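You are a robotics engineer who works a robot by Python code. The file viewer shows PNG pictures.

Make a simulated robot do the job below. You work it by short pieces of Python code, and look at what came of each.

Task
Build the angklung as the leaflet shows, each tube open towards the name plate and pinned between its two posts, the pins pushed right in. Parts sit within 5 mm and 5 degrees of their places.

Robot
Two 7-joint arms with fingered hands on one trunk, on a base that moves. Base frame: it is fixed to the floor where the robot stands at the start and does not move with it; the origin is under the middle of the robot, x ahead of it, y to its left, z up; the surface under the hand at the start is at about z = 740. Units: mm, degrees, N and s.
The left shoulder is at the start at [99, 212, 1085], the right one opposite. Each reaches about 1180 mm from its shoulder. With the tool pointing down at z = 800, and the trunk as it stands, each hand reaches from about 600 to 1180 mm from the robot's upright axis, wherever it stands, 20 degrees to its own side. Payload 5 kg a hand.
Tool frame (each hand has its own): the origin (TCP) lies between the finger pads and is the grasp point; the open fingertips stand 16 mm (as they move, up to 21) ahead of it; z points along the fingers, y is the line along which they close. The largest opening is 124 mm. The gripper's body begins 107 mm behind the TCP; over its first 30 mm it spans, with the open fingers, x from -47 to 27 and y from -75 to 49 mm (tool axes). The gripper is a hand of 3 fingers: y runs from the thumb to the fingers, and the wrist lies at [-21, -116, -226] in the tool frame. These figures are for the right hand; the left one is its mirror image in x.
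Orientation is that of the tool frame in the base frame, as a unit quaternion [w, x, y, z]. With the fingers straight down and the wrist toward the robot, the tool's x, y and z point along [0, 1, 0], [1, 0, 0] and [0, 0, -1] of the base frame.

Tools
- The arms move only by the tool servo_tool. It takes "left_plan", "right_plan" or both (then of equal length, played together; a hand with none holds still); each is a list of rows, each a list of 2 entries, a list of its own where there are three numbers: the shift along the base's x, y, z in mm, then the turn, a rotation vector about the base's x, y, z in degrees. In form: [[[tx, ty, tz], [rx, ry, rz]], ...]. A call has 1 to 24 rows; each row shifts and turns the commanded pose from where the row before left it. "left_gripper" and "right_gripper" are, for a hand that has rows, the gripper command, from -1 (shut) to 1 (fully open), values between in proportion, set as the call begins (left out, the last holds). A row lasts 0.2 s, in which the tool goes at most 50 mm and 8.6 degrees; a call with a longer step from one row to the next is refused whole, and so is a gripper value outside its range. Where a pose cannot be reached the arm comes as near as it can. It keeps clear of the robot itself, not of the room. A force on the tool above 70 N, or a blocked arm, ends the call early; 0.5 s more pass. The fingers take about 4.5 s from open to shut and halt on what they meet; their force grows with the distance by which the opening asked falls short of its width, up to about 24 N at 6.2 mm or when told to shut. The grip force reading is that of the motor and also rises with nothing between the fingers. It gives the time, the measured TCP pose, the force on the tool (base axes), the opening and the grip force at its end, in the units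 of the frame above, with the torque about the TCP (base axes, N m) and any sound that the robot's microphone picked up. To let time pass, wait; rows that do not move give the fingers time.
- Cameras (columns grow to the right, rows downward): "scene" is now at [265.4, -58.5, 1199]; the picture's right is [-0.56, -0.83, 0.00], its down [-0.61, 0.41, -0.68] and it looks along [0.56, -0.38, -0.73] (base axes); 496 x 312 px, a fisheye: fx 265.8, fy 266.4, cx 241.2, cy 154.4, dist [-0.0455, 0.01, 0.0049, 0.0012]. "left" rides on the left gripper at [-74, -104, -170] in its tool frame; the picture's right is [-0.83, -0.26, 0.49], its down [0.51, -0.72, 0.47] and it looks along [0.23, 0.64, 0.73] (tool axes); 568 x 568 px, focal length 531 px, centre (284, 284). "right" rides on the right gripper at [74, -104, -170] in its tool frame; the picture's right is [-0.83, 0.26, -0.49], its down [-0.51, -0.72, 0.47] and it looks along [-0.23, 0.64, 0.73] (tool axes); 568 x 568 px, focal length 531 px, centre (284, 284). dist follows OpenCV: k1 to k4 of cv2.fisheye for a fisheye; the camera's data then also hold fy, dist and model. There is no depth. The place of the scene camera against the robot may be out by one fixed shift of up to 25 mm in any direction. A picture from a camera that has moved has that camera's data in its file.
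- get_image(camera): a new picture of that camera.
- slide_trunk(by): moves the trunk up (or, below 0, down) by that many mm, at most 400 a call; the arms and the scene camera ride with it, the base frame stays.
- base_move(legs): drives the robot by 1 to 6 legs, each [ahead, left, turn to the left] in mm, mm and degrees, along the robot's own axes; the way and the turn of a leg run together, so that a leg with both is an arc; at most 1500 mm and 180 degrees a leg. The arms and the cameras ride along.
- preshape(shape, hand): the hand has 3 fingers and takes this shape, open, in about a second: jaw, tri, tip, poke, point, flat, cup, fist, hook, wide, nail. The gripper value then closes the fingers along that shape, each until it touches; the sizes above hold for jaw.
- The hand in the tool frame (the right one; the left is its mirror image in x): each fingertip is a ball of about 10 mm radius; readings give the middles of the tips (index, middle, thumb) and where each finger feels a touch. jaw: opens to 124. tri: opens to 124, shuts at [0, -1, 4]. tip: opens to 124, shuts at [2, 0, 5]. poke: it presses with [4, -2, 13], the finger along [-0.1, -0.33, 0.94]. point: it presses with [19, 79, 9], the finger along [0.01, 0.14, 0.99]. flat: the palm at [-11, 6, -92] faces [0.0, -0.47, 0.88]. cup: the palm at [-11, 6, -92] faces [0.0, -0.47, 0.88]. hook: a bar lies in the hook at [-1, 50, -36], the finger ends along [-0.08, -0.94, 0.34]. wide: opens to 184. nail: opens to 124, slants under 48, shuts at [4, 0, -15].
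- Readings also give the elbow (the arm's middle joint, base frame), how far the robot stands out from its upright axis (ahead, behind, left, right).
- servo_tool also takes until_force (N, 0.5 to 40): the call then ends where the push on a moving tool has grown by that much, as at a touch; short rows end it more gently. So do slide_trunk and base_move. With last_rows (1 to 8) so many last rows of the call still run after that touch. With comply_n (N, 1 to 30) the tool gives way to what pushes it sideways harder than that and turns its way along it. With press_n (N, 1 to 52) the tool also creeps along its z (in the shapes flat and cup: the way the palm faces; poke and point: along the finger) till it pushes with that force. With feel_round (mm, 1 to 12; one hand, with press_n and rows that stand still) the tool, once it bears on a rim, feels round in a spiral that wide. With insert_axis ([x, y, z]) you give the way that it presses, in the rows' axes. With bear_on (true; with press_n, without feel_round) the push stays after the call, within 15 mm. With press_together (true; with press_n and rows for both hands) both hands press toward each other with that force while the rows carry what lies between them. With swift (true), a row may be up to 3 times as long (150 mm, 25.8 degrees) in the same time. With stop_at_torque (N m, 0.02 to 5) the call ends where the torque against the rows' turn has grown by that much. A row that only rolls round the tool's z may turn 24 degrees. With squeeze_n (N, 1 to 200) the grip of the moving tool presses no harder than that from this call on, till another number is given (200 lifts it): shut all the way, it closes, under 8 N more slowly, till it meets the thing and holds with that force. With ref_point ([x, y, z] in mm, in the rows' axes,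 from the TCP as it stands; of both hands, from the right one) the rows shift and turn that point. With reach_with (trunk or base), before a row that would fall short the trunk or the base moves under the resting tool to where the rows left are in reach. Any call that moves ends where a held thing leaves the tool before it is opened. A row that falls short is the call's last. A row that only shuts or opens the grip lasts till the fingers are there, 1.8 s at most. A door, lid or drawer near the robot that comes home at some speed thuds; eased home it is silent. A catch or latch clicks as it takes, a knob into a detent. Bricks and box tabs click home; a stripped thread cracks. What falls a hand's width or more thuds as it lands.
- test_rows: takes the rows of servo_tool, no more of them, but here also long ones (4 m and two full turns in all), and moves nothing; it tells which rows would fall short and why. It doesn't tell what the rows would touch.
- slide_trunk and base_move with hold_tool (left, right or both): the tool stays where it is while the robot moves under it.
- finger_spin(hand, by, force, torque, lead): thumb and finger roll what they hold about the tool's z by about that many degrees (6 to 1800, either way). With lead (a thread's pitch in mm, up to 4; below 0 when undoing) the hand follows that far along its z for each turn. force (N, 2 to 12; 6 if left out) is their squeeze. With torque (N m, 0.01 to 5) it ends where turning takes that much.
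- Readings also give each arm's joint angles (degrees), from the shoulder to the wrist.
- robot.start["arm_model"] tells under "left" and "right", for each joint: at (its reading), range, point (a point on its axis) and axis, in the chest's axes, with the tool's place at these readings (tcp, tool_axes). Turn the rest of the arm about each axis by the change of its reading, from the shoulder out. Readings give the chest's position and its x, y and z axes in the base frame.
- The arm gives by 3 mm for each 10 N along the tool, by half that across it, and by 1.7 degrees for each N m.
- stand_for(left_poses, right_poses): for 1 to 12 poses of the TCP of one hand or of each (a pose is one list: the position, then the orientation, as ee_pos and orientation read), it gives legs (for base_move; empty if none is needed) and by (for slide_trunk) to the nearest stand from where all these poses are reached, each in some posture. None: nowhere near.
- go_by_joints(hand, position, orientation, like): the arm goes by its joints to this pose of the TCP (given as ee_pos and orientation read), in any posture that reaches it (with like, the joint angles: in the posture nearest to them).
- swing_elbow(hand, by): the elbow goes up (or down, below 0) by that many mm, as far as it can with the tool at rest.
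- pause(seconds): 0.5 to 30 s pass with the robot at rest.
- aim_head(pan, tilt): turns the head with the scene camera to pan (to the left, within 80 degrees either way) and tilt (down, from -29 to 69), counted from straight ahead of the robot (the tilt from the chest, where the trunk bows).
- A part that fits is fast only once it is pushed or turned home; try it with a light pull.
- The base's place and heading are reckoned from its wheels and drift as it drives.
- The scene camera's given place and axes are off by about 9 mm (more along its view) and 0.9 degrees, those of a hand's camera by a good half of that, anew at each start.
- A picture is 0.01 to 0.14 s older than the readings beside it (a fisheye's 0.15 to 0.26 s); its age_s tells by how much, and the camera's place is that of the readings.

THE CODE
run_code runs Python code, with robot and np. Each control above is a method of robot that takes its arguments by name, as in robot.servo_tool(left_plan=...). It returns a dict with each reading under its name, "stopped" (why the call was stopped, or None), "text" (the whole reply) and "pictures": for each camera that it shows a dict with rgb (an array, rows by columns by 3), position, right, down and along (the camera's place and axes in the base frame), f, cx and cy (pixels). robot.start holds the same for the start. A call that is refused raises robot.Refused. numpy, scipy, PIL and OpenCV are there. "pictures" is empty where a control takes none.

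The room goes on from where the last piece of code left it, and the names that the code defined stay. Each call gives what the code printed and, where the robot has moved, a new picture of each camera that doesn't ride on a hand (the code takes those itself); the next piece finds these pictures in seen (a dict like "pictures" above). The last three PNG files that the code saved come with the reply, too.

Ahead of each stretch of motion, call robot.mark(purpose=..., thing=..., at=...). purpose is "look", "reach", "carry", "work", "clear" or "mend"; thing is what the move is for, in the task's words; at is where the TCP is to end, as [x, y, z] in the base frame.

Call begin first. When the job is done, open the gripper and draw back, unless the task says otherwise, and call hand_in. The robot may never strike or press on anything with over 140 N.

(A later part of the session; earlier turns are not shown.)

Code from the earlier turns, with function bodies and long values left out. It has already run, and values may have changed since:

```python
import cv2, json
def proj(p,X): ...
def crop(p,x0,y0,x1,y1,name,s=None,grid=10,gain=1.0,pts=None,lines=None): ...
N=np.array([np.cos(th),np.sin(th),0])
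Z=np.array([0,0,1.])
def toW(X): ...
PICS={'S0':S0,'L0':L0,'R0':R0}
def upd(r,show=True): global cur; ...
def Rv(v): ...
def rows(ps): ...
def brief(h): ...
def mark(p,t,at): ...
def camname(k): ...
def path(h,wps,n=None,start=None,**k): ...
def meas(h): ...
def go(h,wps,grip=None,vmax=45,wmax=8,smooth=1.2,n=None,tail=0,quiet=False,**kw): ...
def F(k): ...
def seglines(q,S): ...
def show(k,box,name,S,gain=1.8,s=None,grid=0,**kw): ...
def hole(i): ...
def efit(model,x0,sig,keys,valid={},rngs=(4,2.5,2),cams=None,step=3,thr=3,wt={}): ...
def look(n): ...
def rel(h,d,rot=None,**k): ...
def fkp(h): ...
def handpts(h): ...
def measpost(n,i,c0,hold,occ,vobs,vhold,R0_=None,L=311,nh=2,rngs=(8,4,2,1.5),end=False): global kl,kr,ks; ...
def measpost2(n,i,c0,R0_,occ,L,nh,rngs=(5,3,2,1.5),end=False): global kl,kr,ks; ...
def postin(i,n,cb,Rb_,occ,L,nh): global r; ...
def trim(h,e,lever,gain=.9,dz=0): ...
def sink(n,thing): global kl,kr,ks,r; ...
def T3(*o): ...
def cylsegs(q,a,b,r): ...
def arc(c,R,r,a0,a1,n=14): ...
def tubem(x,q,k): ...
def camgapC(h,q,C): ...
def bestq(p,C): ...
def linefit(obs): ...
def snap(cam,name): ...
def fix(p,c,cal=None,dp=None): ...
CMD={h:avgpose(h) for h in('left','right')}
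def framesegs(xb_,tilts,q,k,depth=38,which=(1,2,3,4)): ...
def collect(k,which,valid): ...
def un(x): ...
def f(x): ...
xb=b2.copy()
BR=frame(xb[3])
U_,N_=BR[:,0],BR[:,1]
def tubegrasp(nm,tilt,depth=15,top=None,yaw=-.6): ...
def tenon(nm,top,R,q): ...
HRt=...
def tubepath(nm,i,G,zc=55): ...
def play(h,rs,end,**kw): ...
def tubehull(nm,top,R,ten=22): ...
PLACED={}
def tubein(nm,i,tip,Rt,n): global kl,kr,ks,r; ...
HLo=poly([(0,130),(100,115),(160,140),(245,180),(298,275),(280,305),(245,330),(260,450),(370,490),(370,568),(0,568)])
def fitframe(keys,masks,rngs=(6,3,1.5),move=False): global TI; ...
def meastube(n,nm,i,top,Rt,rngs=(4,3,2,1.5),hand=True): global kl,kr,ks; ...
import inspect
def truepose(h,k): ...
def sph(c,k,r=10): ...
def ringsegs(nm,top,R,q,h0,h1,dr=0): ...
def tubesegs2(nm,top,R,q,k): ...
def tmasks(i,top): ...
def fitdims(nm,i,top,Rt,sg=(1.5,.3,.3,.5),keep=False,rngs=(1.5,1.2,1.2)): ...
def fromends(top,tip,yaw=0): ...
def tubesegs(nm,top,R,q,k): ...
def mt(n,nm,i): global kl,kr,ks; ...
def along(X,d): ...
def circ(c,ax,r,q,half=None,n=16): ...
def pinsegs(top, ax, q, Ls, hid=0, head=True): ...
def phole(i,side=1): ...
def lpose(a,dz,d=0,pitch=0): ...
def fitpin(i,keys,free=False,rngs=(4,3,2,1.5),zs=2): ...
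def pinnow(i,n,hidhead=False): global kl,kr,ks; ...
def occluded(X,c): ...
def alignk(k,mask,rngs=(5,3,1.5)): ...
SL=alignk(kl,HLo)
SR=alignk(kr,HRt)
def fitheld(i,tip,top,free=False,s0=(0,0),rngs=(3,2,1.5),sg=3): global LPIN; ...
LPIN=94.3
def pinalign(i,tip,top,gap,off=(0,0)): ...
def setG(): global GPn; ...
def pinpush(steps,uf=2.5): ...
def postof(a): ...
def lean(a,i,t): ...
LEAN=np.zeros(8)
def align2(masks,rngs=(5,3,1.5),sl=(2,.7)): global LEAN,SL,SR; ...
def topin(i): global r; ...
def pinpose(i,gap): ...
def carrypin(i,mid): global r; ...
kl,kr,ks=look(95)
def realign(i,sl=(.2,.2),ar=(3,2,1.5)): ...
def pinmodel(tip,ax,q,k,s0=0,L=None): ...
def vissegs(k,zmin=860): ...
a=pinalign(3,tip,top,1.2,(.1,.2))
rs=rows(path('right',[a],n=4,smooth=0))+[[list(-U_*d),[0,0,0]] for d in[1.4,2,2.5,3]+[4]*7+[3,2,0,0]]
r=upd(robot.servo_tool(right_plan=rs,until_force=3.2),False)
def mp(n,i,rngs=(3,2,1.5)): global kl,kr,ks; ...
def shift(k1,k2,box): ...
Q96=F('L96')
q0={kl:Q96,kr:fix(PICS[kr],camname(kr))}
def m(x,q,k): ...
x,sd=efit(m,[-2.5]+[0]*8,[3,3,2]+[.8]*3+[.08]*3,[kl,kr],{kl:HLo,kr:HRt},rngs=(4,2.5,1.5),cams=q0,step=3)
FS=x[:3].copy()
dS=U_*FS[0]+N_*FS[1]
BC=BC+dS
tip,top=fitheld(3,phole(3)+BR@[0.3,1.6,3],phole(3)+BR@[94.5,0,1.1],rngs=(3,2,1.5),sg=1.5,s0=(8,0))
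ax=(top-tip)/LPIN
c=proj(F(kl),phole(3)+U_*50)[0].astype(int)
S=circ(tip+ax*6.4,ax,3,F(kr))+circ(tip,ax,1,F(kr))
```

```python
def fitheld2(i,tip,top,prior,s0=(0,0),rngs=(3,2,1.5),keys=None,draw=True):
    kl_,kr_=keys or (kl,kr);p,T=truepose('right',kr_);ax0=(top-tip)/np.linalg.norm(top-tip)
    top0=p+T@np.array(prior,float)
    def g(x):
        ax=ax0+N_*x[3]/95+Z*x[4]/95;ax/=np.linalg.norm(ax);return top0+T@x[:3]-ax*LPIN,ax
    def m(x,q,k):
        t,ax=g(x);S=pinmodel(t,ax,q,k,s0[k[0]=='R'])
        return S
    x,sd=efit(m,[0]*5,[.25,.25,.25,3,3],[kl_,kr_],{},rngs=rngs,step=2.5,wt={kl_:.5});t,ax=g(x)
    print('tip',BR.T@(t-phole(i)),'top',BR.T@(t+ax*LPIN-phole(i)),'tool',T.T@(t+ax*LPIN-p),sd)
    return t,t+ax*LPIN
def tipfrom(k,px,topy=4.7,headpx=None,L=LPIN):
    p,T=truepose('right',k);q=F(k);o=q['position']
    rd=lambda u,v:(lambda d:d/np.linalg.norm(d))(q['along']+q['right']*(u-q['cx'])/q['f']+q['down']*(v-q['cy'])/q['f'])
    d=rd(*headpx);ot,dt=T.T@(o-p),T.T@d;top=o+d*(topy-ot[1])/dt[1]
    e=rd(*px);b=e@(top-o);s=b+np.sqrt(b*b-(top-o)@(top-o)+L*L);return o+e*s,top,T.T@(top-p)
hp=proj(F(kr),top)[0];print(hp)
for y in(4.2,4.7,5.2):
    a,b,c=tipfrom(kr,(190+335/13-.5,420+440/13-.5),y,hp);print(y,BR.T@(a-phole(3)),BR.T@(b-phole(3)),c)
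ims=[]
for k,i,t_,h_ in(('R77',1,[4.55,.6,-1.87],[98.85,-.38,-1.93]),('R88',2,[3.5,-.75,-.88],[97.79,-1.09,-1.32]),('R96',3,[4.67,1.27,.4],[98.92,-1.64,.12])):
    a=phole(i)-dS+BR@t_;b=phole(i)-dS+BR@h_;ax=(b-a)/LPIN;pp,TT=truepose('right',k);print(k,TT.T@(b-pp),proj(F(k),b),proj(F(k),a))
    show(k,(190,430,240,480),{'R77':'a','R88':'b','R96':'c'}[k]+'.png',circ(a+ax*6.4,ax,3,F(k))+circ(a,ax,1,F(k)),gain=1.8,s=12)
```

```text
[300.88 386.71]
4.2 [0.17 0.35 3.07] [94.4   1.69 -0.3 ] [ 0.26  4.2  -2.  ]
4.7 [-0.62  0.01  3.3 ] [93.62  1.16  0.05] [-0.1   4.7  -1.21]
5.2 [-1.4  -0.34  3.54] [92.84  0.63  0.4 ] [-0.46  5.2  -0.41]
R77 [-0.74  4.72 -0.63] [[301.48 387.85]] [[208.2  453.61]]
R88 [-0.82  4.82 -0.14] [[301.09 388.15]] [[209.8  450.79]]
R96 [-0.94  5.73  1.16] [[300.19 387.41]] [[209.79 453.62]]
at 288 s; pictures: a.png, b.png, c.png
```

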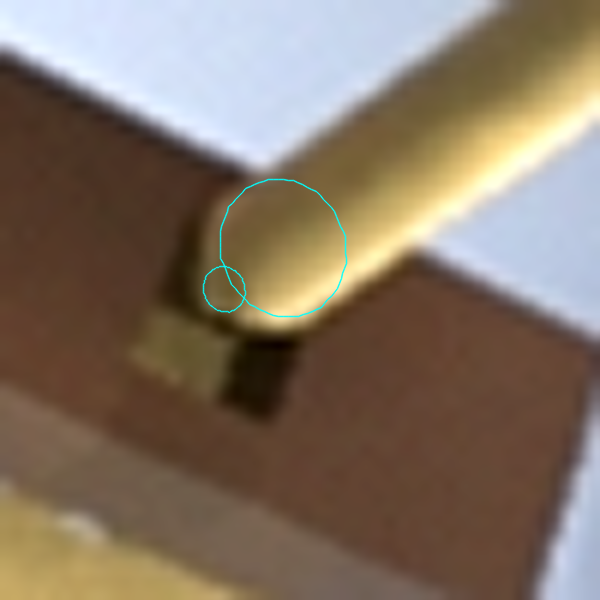

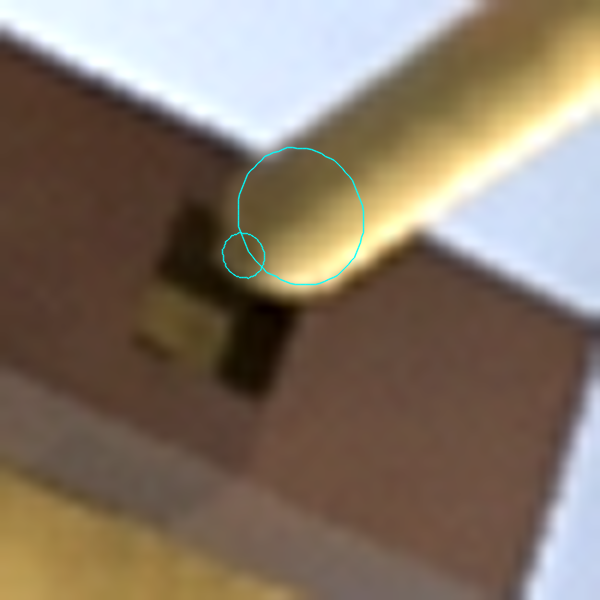

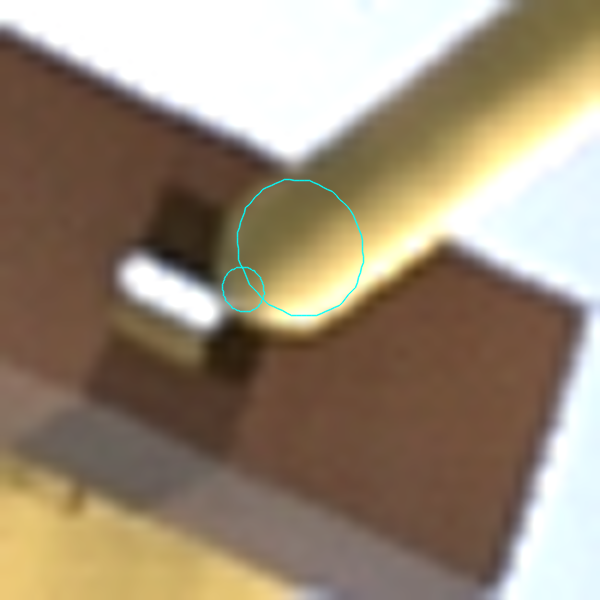

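```python
tip,top,_=tipfrom(kr,(214.9,453.2),4.3,hp);setG()
a=pinalign(3,tip,top,.8,(.3,.1))
mark('mend','third pin',a[0])
p,T=CMD['right']
r=go('right',[(p+U_*.7,T),a],n=5,smooth=0,tail=2)
def mp3(n):
    global kl,kr,ks
    if n is not None: kl,kr,ks=look(n)
    realign(3,sl=(2,.4),ar=(5,3,1.5))
    p,T=truepose('right',kr);a,b=p+T@GPn[0],p+T@GPn[1]
    print('by hand tip',BR.T@(a-phole(3)),'top',BR.T@(b-phole(3)))
    d=-(BR.T@(a-phole(3)))[0]+LEAN[6]
    s0=(max(0,d+9),max(0,d+3));a,b=fitheld2(3,a,b,GPn[1],s0=s0);ax=(b-a)/LPIN
    c=proj(F(kl),phole(3)+U_*10)[0].astype(int)
    show(kl,(c[0]-85,c[1]-85,c[0]+75,c[1]+75),'b.png',SL+pinmodel(a,ax,F(kl),kl)+circ(b-ax*14.2,ax,6.8,F(kl)),gain=1.6,s=6)
    show(kr,(170,370,330,500),'a.png',SR+circ(a+ax*6.4,ax,3,F(kr))+circ(a,ax,1,F(kr))+[s for s in pinmodel(a,ax,F(kr),kr,s0[1]) if s[0] is not None],gain=1.6,s=6)
    return a,b
tip,top=mp3(98)
```

```text
right W [359.71 488.06 940.2 ] F [ 0.4  0.3 -0.1] M [-0.02  0.04 -0.03] w 7.2 gf 9.9 stop None
   q [76.7, 60.8, -106.2, 106.7, 2.0, 48.6, -41.1] elbow [ 945.  556. 1221.] tips [[11.3, 12.4, 4.4], [-12.5, 12.3, 3.4], [-0.9, -9.7, 1.6]] chest [-126.4, -535.7, 1356.4]
   > left_mean force: [0.43, 0.38, -0.33]
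   > right_mean force: [-0.3, 0.03, 0.2]
   > right_touch: [[5.4, 8.8, 4.0], [-7.0, 7.3, 4.6], [0.5, -1.4, 2.1]]
   > right joints allow a turn about the tool's z of: [360.0, -70.0]
   by cam [361.32 487.5  939.77] err [ 0.34 -0.07 -1.23] [ 0.06 -0.15  0.27]
{'L98': (553, 0.13), 'R98': (138, 0.08)}
lean [-0.27  0.23  0.    0.47 -0.3  -0.07  0.21 -0.17] dL [ 0.1  -0.23 -0.2  -0.04  0.01  0.02] R [ 1.04  2.8  -1.06  0.2  -0.05 -0.04]
by hand tip [ 1.14 -1.05 -0.64] top [95.44 -0.55 -0.44]
{'L98': (41, 0.23), 'R98': (28, 0.15)}
tip [ 0.98 -2.07 -0.9 ] top [95.26 -0.31 -0.33] tool [ 0.07  4.05 -1.68] [0.13 0.15 0.2  1.42 0.86]
at 290 s; pictures: scene, b.png, a.png
```

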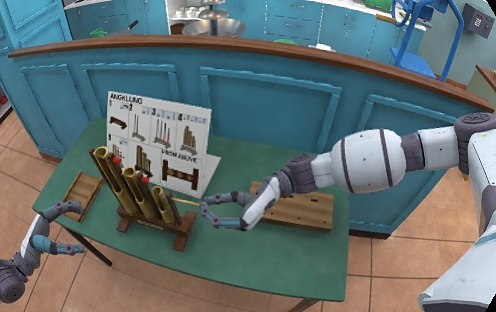

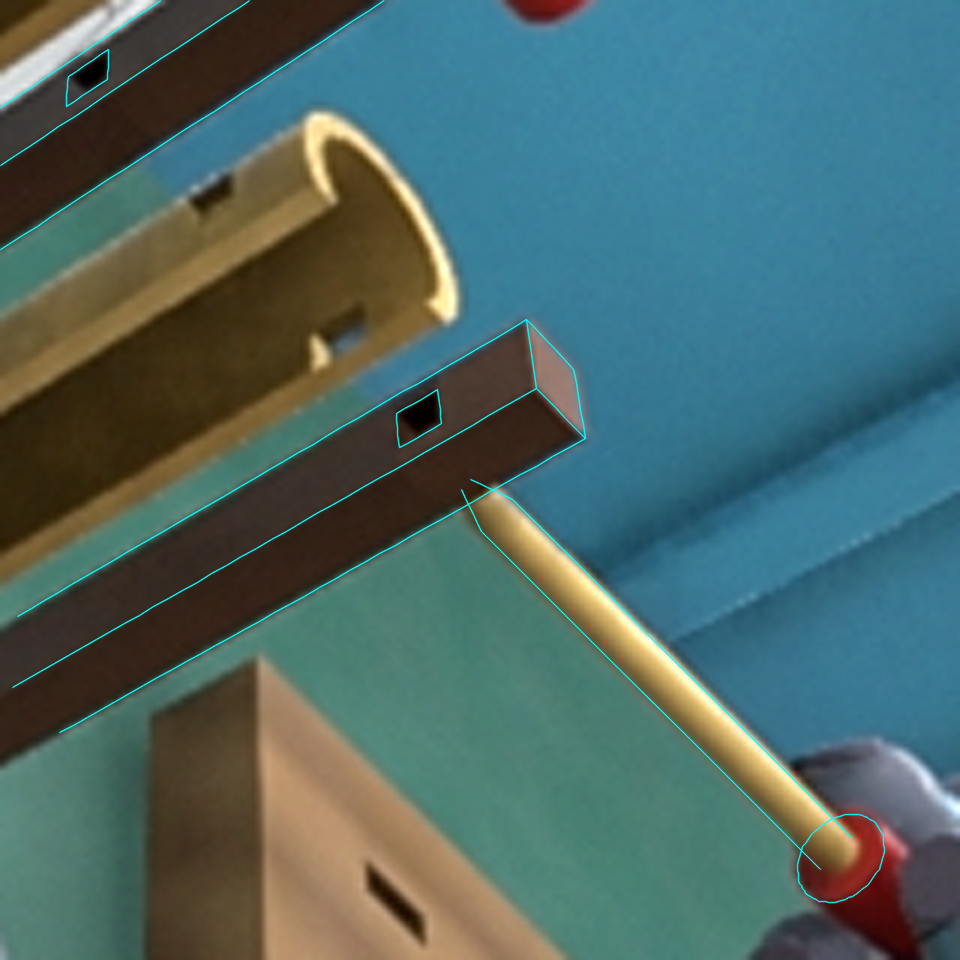

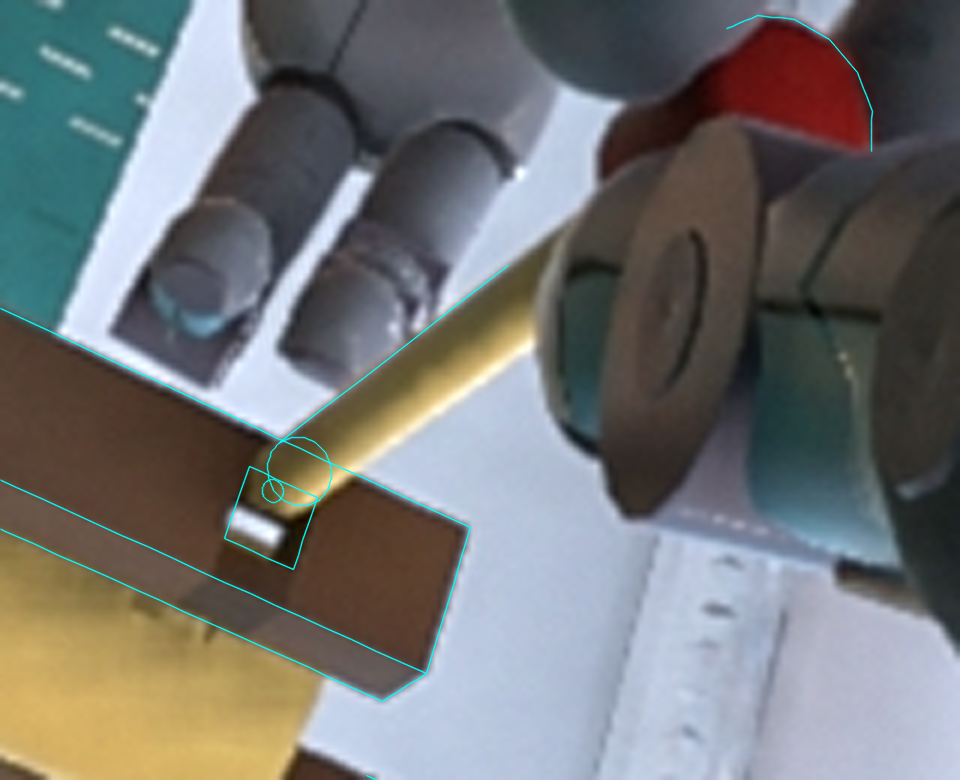

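```python
hp=proj(F(kr),top)[0]
tip,top,_=tipfrom(kr,(170+262/6-.5,370+500/6-.5),4.3,hp);setG();print(BR.T@(tip-phole(3)),BR.T@(top-phole(3)))
a=pinalign(3,tip,top,0,(-.1,-.2))
mark('work','third pin',phole(3)+U_*14)
rs=rows(path('right',[a],n=3,smooth=0))+[[list(-U_*d),[0,0,0]] for d in[.8,1,1,.7,0,0]]
r=upd(robot.servo_tool(right_plan=rs,until_force=2.6),False);brief('right')
CMD['right']=meas('right') if r['stopped'] else (a[0]-U_*3.5,a[1])
tip,top=mp3(99)
```

```text
[ 0.54 -1.08 -1.44] [94.83 -0.57 -0.16]
right W [356.78 489.19 940.1 ] F [-0.1 -0.  -0.5] M [-0.01 -0.04 -0.01] w 7.1 gf 10.0 stop None
   q [76.3, 60.5, -105.6, 106.5, 2.6, 48.4, -41.6] elbow [ 942.  556. 1222.] tips [[11.8, 10.8, 4.2], [-13.5, 12.2, 3.3], [0.4, -9.3, 2.9]] chest [-126.4, -535.7, 1356.4]
   > left_mean force: [0.2, 0.15, 0.27]
   > right_mean force: [-0.26, -0.05, -0.33]
   > right_touch: [[5.0, 8.8, 4.1], [-7.6, 8.0, 6.9], [-0.5, -2.1, 2.7]]
   > right joints allow a turn about the tool's z of: [360.0, -70.0]
{'L99': (540, 0.13), 'R99': (129, 0.11)}
lean [-0.25  0.36  0.1   0.72 -0.26 -0.11  0.33 -0.14] dL [ 0.04 -0.17 -0.1  -0.04  0.01  0.01] R [ 0.3   2.08 -1.37  0.19 -0.05  0.01]
by hand tip [-4.52  0.83  0.97] top [89.78  0.52  1.46]
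{'L99': (45, 0.13), 'R99': (27, 0.08)}
tip [-4.54 -0.04  0.2 ] top [89.74  0.54  1.46] tool [-0.13  4.28 -1.21] [0.13 0.15 0.2  1.23 0.77]
at 292 s; pictures: scene, b.png, a.png
```

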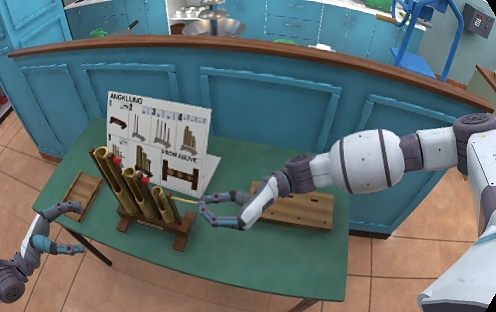

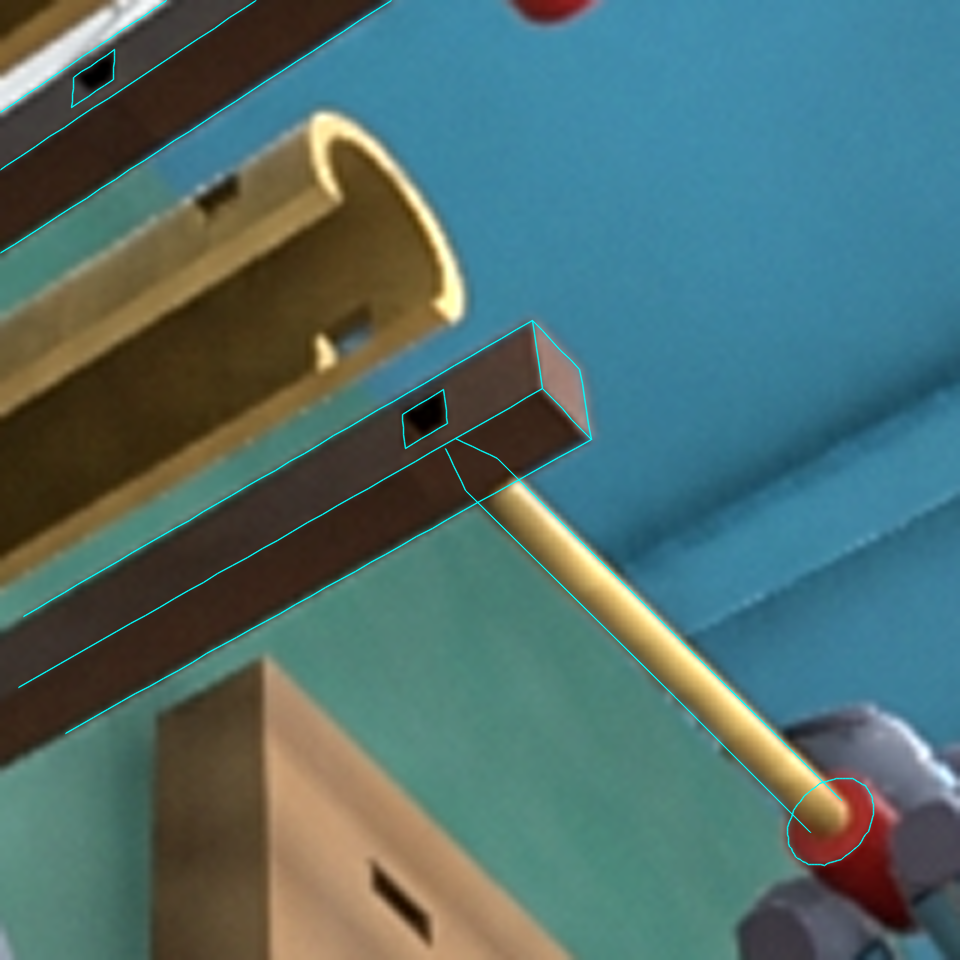

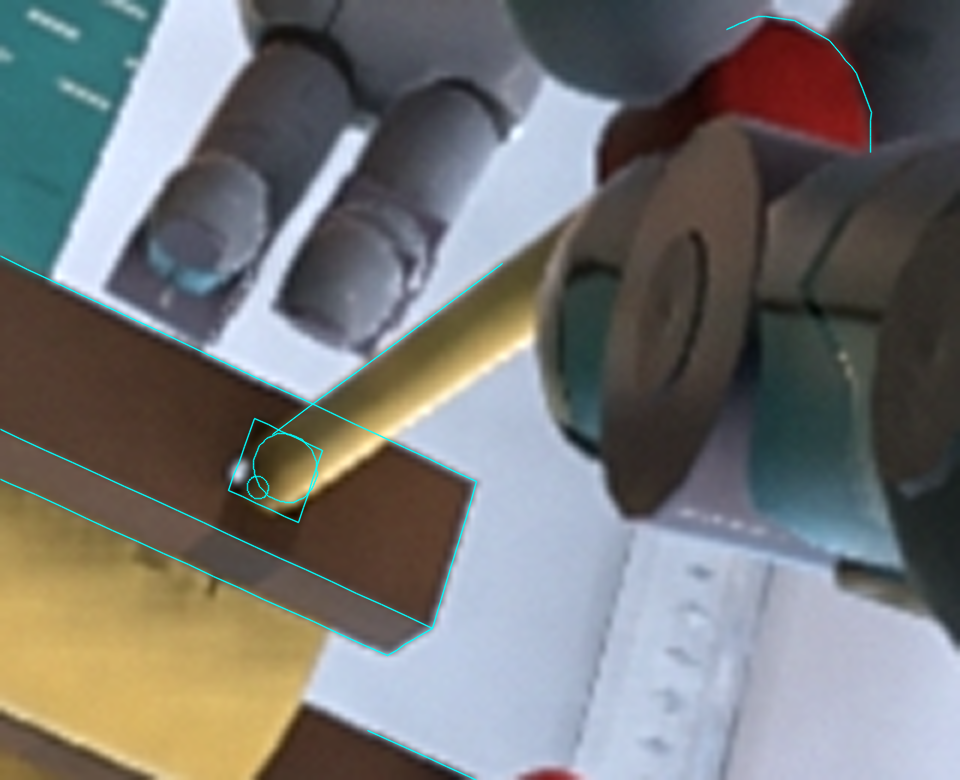

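```python
tip=tip+N_*.4+Z*.2;setG()
a=pinalign(3,tip,top,-10.5,(.1,.35))
rs=rows(path('right',[a],n=4,smooth=0))+[[list(-U_*d),[0,0,0]] for d in[2,2.5,2.5,2.5,2,2,2,2.5,3,3,3,2,0,0]]
r=upd(robot.servo_tool(right_plan=rs,until_force=2.6),False);brief('right')
CMD['right']=meas('right') if r['stopped'] else (a[0]-U_*29,a[1])
tip,top=mp3(100)
```

```text
right W [322.66 488.46 937.8 ] F [1.2 0.3 0.9] M [-0.02  0.06  0.  ] w 7.0 gf 10.1 stop None
   q [75.4, 56.7, -104.0, 104.5, 3.4, 47.0, -41.4] elbow [ 915.  566. 1206.] tips [[11.8, 10.8, 4.2], [-13.5, 12.2, 3.3], [0.8, -11.4, 3.0]] chest [-126.5, -535.8, 1356.5]
   > left_mean force: [-0.03, -0.15, 0.09]
   > right_mean force: [-0.07, -0.16, 1.14]
   > right_touch: [[6.6, 7.8, 4.3], [-7.6, 8.0, 6.5], [0.2, -2.1, 2.9]]
   > right joints allow a turn about the tool's z of: [230.0, -230.0]
{'L100': (538, 0.13), 'R100': (104, 0.1)}
lean [-0.17  0.47  0.24  0.89 -0.15 -0.16 -2.89  0.4 ] dL [-0.12 -0.1  -0.03 -0.02 -0.   -0.01] R [ 1.12  3.54 -1.62  0.16 -0.08 -0.02]
by hand tip [-38.63  -0.42  -0.57] top [55.67 -0.15 -0.74]
{'L100': (25, 0.1), 'R100': (17, 0.29)}
tip [-38.78   2.64  -0.46] top [55.49  0.11 -0.79] tool [-0.09  4.02 -1.03] [0.14 0.16 0.2  1.89 1.13]
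at 296 s; pictures: scene, b.png, a.png
```

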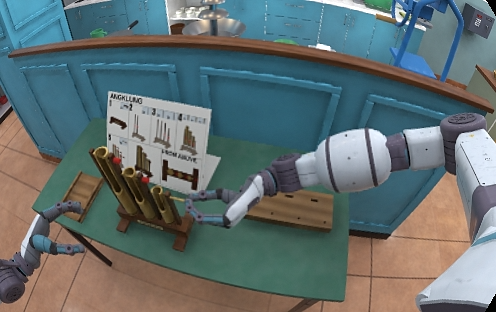

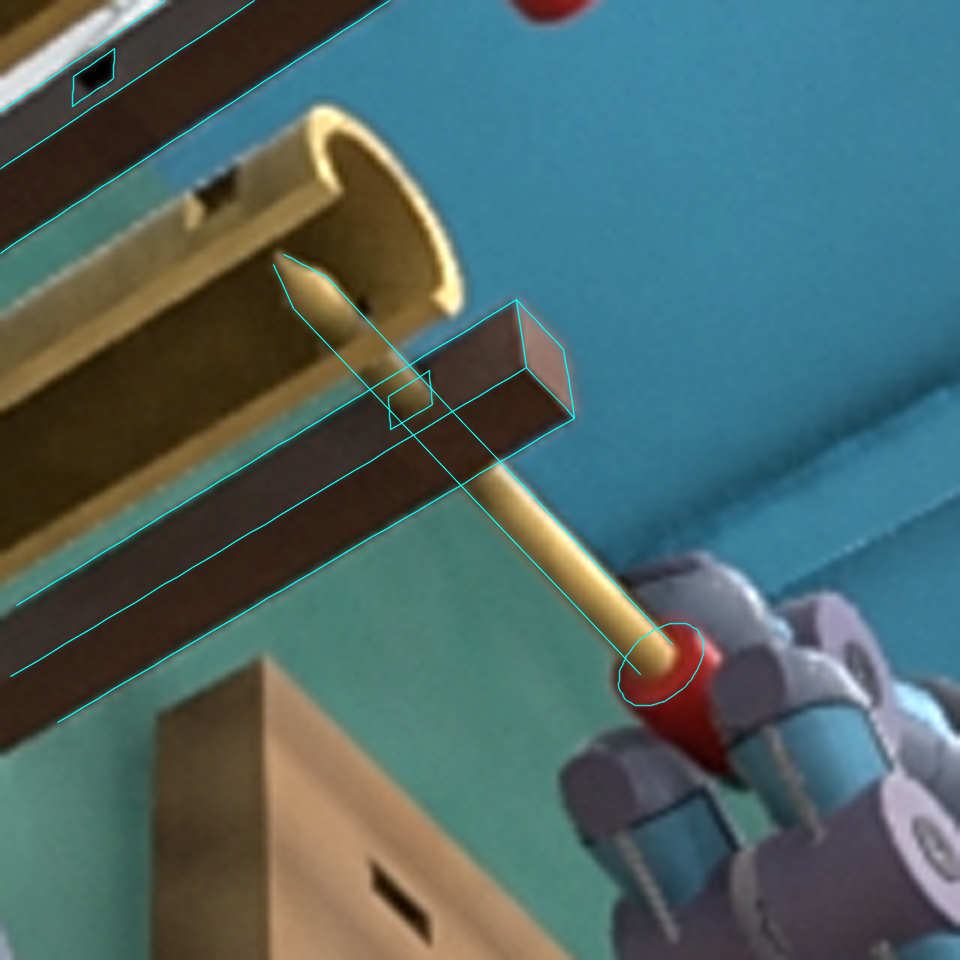

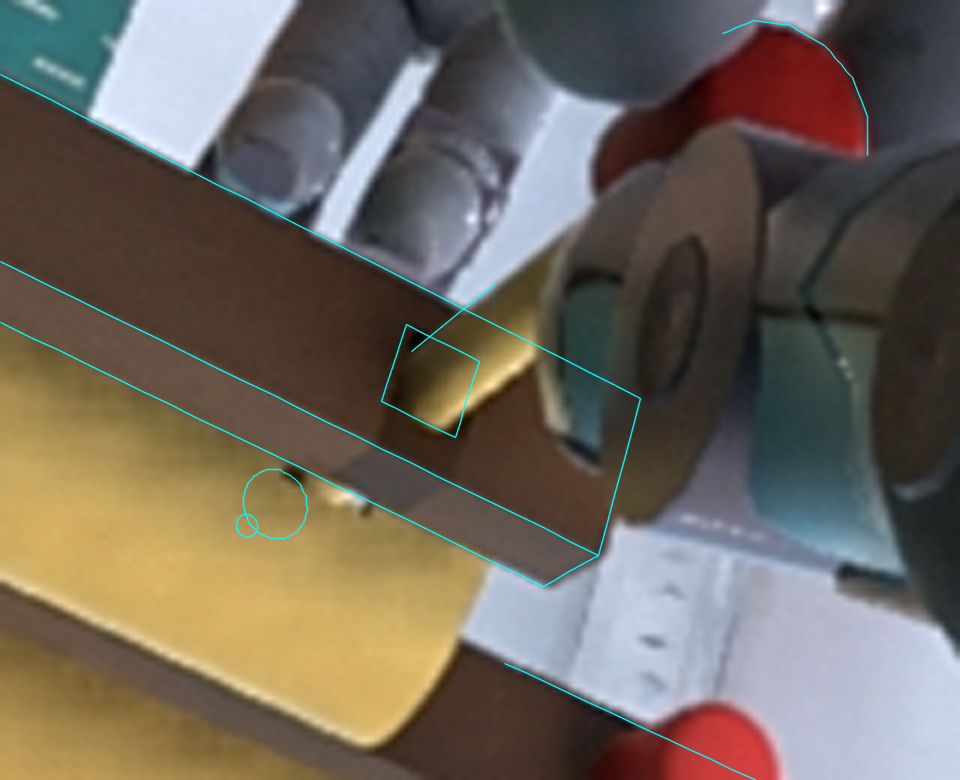

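```python
setG();p,T=CMD['right']
a=(p-U_*4+Z*.5+N_*.2,Rv(Z*1.3)@T)
rs=rows(path('right',[a],n=3,smooth=0))+[[list(-U_*d),[0,0,0]] for d in[2,2,2,2,2,2,2,2,1.5,0,0]]
r=upd(robot.servo_tool(right_plan=rs,until_force=2.6),False);brief('right')
CMD['right']=meas('right') if r['stopped'] else (a[0]-U_*17.5,a[1])
tip,top=mp3(101)
c=proj(F(kl),phole(3)-U_*55)[0].astype(int)
show(kl,(c[0]-35,c[1]-35,c[0]+45,c[1]+45),'c.png',[(phole(3)-U_*76,phole(3)-U_*66),(phole(3)-U_*50,phole(3)-U_*10)],gain=1.8,s=11)
```

```text
right W [300.38 489.98 938.8 ] F [-0.3  0.1  0.5] M [0.01 0.02 0.  ] w 7.0 gf 10.1 stop None
   q [76.6, 54.2, -104.5, 102.9, 3.9, 46.9, -40.9] elbow [ 895.  572. 1202.] tips [[11.8, 10.8, 4.2], [-13.5, 12.2, 3.3], [0.2, -10.1, 2.9]] chest [-126.4, -535.7, 1356.4]
   > left_mean force: [0.07, 0.07, -0.41]
   > right_mean force: [-0.13, -0.18, 0.4]
   > right_touch: [[6.3, 7.8, 4.4], [-6.8, 7.8, 4.9], [0.7, -1.6, 3.2]]
   > right joints allow a turn about the tool's z of: [230.0, -230.0]
{'L101': (512, 0.12), 'R101': (106, 0.18)}
lean [-0.16  0.58  0.32  1.11 -0.11 -0.12 -2.35  0.12] dL [-0.05 -0.13 -0.06 -0.03  0.   -0.01] R [ 1.15  2.52 -1.61  0.16  0.03  0.04]
by hand tip [-59.95   1.98  -1.28] top [34.34  0.79 -1.69]
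{'L101': (9, 0.46), 'R101': (11, 0.25)}
tip [-59.87   2.53   2.33] top [34.33  0.71 -1.78] tool [-0.    4.1  -1.01] [0.15 0.16 0.21 2.52 1.55]
at 299 s; pictures: scene, b.png, a.png, c.png
```

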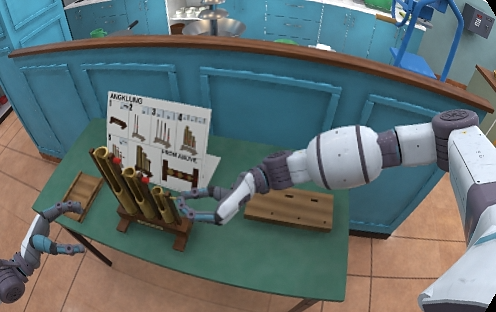

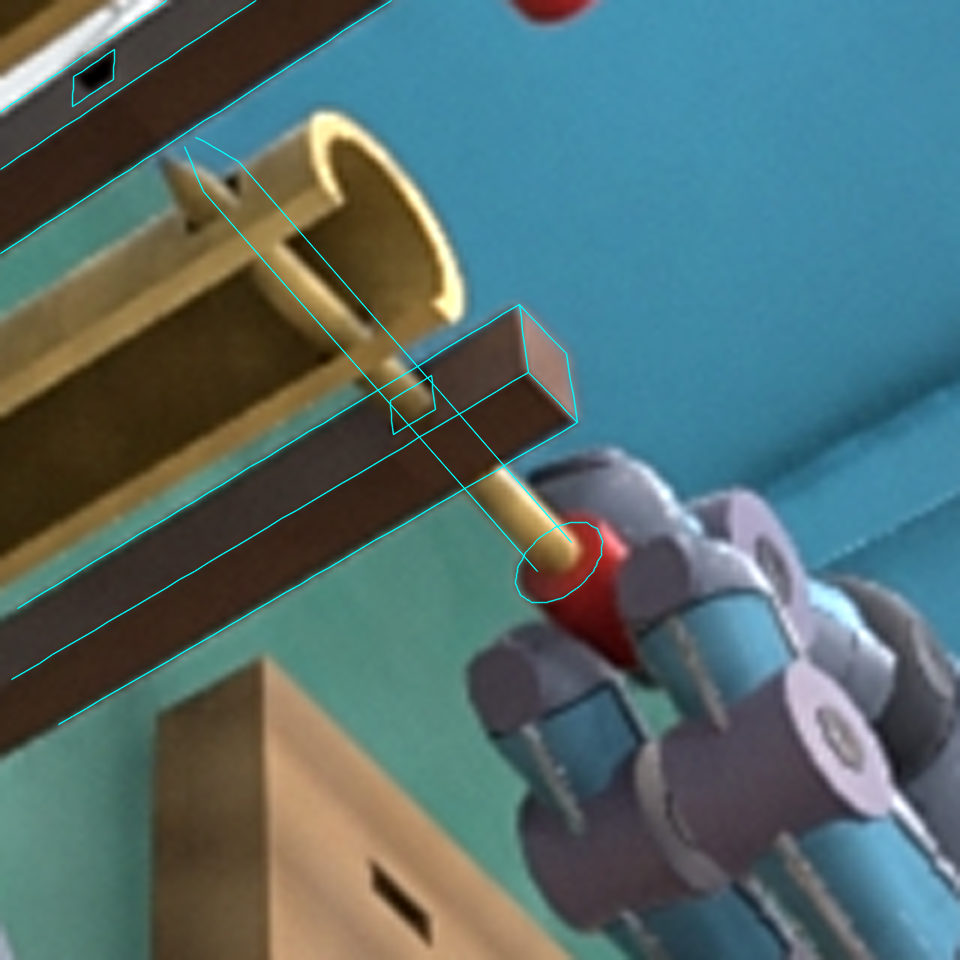

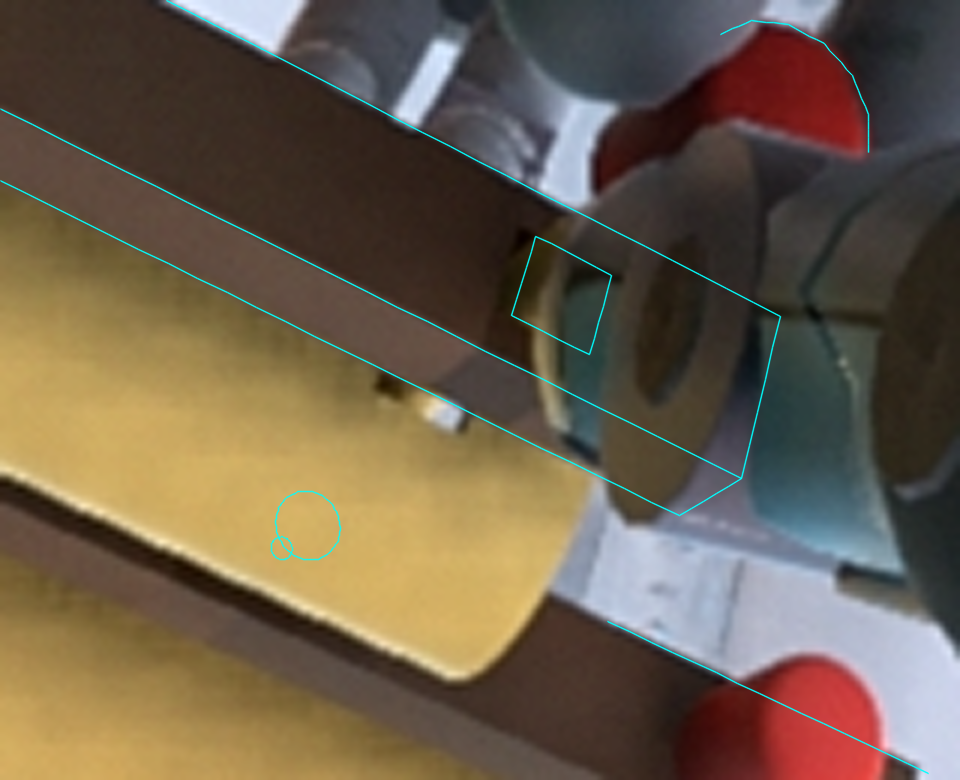

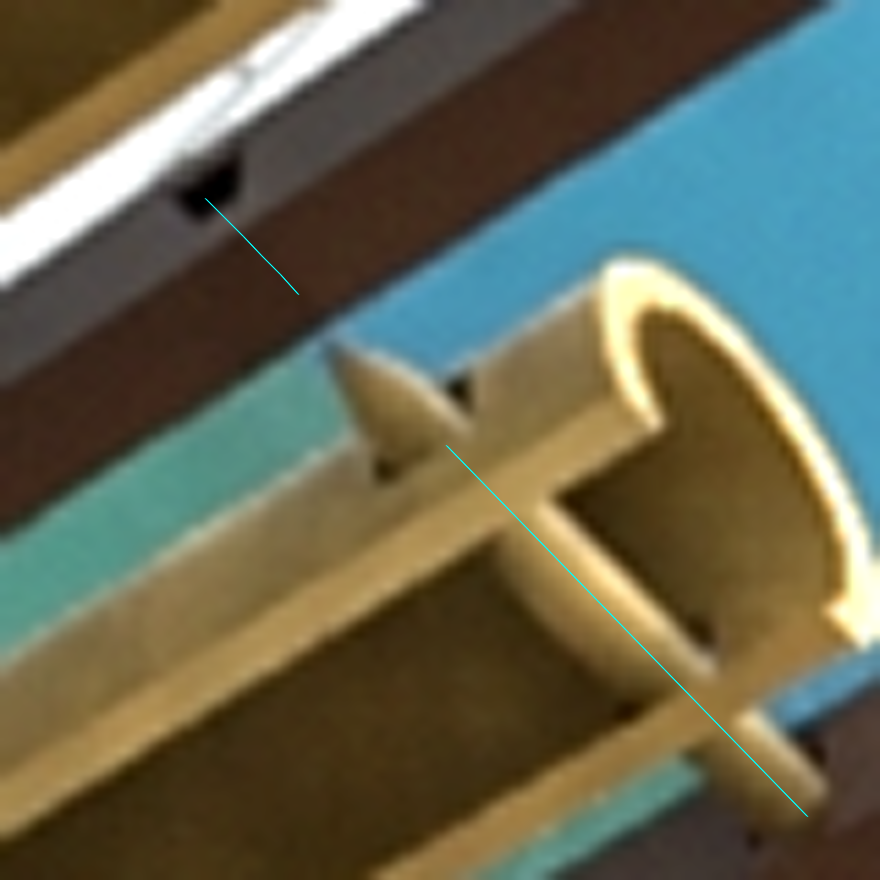

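```python
p,T=CMD['right']
a=(p-U_*3+Z*.25,Rv(-Z*.25)@T)
rs=rows(path('right',[a],n=2,smooth=0))+[[list(-U_*d),[0,0,0]] for d in[1.5,1.5,1.5,1.2,.8,0,0]]
r=upd(robot.servo_tool(right_plan=rs,until_force=2.6),False);brief('right')
CMD['right']=meas('right') if r['stopped'] else (a[0]-U_*6.5,a[1])
def chk(n):
    global kl,kr,ks
    kl,kr,ks=look(n);realign(3,sl=(2,.4),ar=(5,3,1.5))
    p,T=truepose('right',kr);print('top by hand',BR.T@(p+T@GPn[1]-phole(3)))
    c=proj(F(kl),phole(3)-U_*55)[0].astype(int)
    show(kl,(c[0]-45,c[1]-75,c[0]+95,c[1]+85),'c.png',[],gain=1.8,s=6)
chk(102)
```

```text
right W [290.81 489.62 939.5 ] F [ 0.1 -0.8  1.7] M [-0.    0.07  0.  ] w 6.3 gf 9.2 stop None
   q [76.5, 53.2, -104.1, 102.5, 4.0, 46.4, -40.6] elbow [ 889.  577. 1201.] tips [[11.8, 10.8, 4.2], [-13.5, 12.2, 3.3], [1.0, -9.9, 3.7]] chest [-126.4, -535.7, 1356.4]
   > left_mean force: [-0.11, -0.4, -0.03]
   > right_mean force: [0.0, -0.51, 0.93]
   > right_touch: [[6.1, 9.1, 3.6], [-5.5, 8.7, 6.1], [0.1, -2.6, 3.0]]
   > right joints allow a turn about the tool's z of: [230.0, -230.0]
{'L102': (490, 0.12), 'R102': (123, 0.17)}
lean [-0.12  0.68  0.4   1.31 -0.24 -0.18  0.9   0.3 ] dL [-0.05 -0.11 -0.05 -0.02  0.01 -0.01] R [-0.24  3.43  0.79  0.3  -0.02  0.06]
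top by hand [24.81  0.22  2.9 ]
at 301 s; pictures: scene, c.png
```

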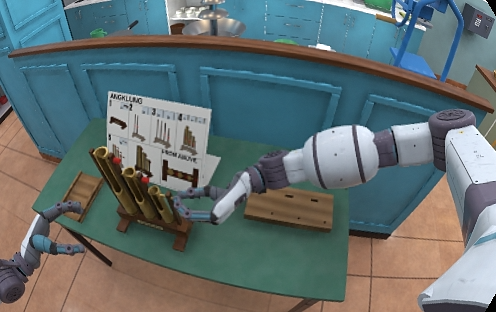

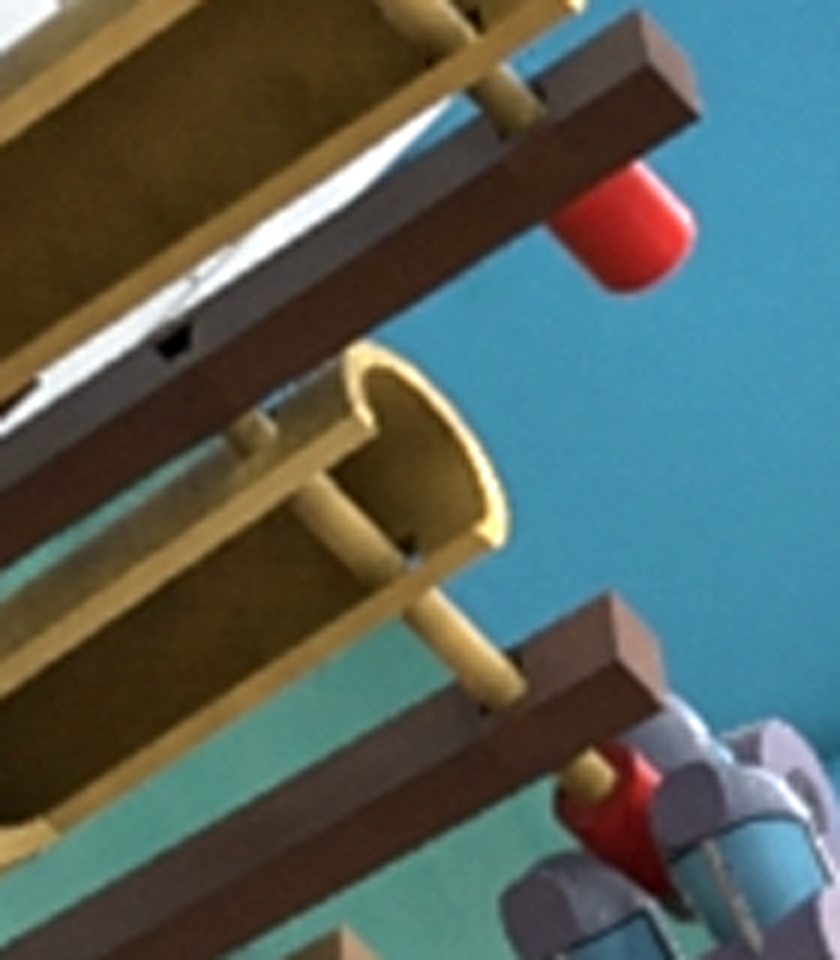

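```python
mark('mend','third pin',CMD['right'][0]+Z*.6)
r=rel('right',Z*.6+U_*.3,rot=N*.4,vmax=.4,wmax=.3,smooth=0,tail=3)
chk(103)
```

```text
right W [291.25 488.09 942.2 ] F [-0.2 -0.1  0. ] M [-0.01 -0.02 -0.01] w 6.2 gf 9.8 stop None
   q [76.1, 53.3, -103.8, 102.5, 4.2, 46.7, -41.0] elbow [ 890.  576. 1202.] tips [[11.8, 10.8, 4.2], [-13.5, 12.2, 3.3], [1.0, -9.9, 3.7]] chest [-126.3, -535.7, 1356.4]
   > left_mean force: [0.01, 0.07, 0.2]
   > right_mean force: [0.17, -0.08, -0.4]
   > right_touch: [[5.1, 9.3, 3.9], [-5.9, 8.3, 3.9], [0.2, -2.0, 3.2]]
   > right joints allow a turn about the tool's z of: [230.0, -230.0]
   by cam [292.07 488.46 940.83] err [ 0.72 -0.23 -0.32] [-0.29 -0.13 -0.16]
{'L103': (497, 0.11), 'R103': (115, 0.18)}
lean [-0.16  0.78  0.42  1.58  0.2  -0.62  1.53  0.28] dL [ 0.1  -0.15  0.01 -0.04 -0.01 -0.  ] R [ 0.98  3.48 -2.2   0.13  0.03 -0.02]
top by hand [24.67 -0.45 -0.48]
at 302 s; pictures: scene, c.png
```

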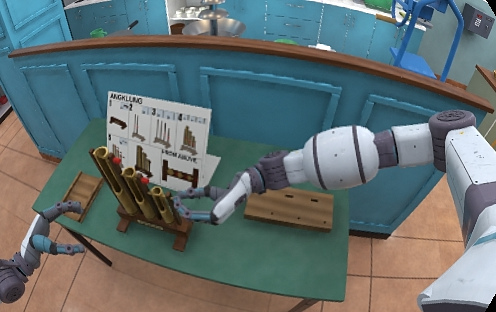

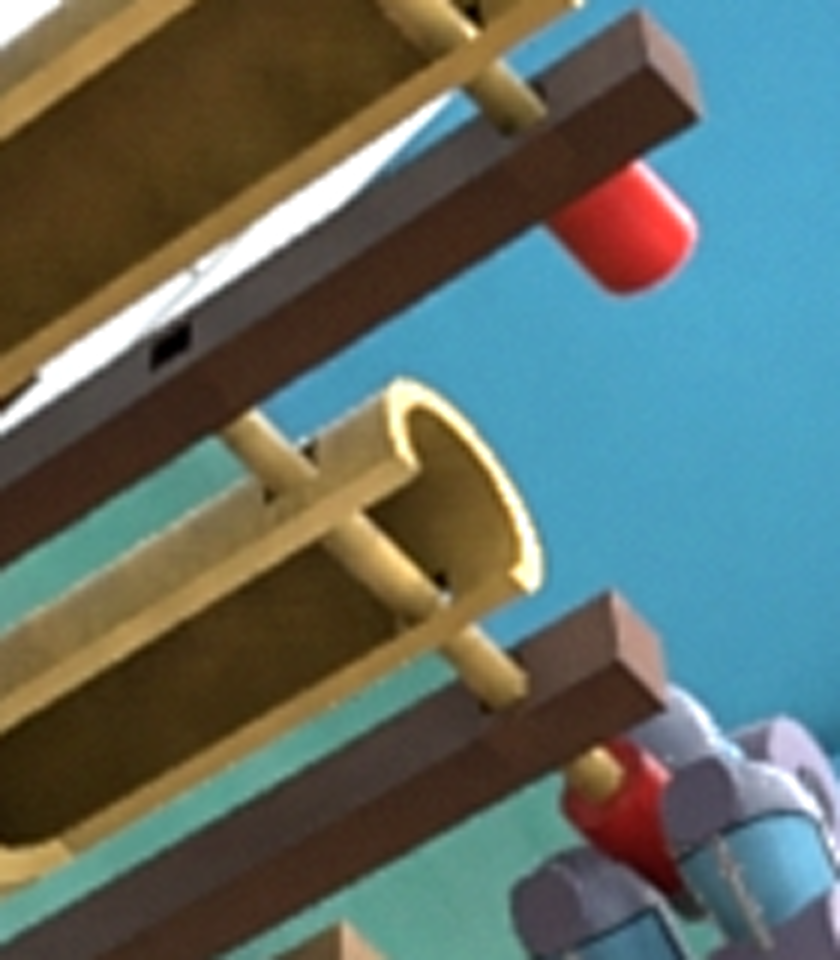

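```python
mark('work','third pin',phole(3)+U_*13)
r=pinpush([(1.2,0,.05),(2,0,.05),(2,0,.05),(2,0,0),(2,0,0),(1.4,0,0),(.9,0,0),(0,0,0),(0,0,0),(0,0,0)],uf=2.8)
chk(104)
```

```text
right W [278.8  490.86 940.3 ] F [ 0.1  0.3 -0.6] M [0.02 0.03 0.01] w 7.1 gf 10.1 stop None
   q [76.2, 52.0, -103.4, 101.5, 4.3, 46.4, -40.5] elbow [ 878.  581. 1197.] tips [[11.8, 10.8, 4.2], [-13.5, 12.2, 3.3], [1.0, -9.9, 3.7]] chest [-126.3, -535.7, 1356.4]
   > left_mean force: [0.2, 0.41, -0.1]
   > right_mean force: [0.02, 0.23, -0.65]
   > right_touch: [[5.5, 8.7, 4.2], [-6.7, 8.4, 4.2], [-0.4, -2.1, 3.0]]
   > right joints allow a turn about the tool's z of: [230.0, -230.0]
{'L104': (474, 0.11), 'R104': (112, 0.16)}
lean [-0.02  0.86  0.63  1.66 -2.46 -0.38 -2.71  0.82] dL [-0.19  0.   -0.    0.   -0.   -0.02] R [ 0.3   2.71 -3.76  0.08 -0.12  0.08]
top by hand [13.4   1.55 -0.66]
at 304 s; pictures: scene, c.png
```

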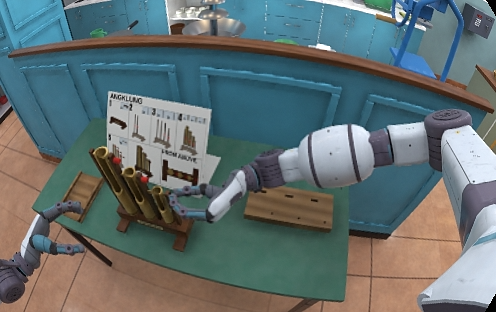

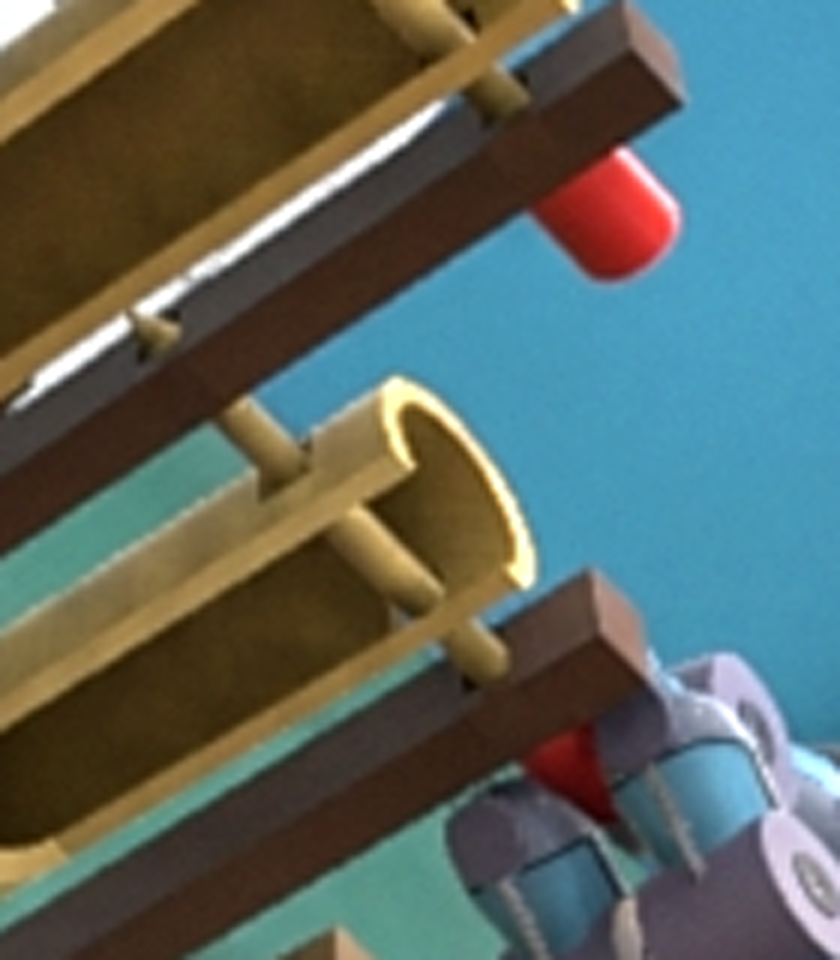

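```python
r=pinpush([(.5,-.2,-.15),(.4,-.2,-.1),(0,0,0),(0,0,0),(0,0,0)],uf=2.8)
chk(105)
show(kr,(170,370,330,500),'a.png',[],gain=2.2,s=6)
```

```text
right W [278.35 490.63 940.2 ] F [ 0.7  0.2 -0.3] M [ 0.02 -0.01  0.01] w 7.1 gf 9.9 stop None
   q [76.2, 51.9, -103.3, 101.5, 4.3, 46.4, -40.4] elbow [ 879.  577. 1195.] tips [[11.8, 10.8, 4.2], [-13.5, 12.2, 3.3], [1.0, -9.9, 3.7]] chest [-126.4, -535.8, 1356.4]
   > left_mean force: [0.32, 0.07, 0.09]
   > right_mean force: [-0.51, -1.0, -0.38]
   > right_touch: [[6.4, 8.3, 4.3], [-5.6, 8.7, 3.7], [-0.5, -1.1, 3.2]]
   > right joints allow a turn about the tool's z of: [230.0, -230.0]
{'L105': (481, 0.12), 'R105': (110, 0.18)}
lean [-0.08  0.93  0.6   1.7  -2.13 -0.1  -2.57  1.33] dL [-0.24 -0.01  0.05 -0.    0.   -0.02] R [ 0.51  3.31 -3.34  0.1  -0.14  0.07]
top by hand [12.99  1.73 -1.24]
at 305 s; pictures: scene, c.png, a.png
```

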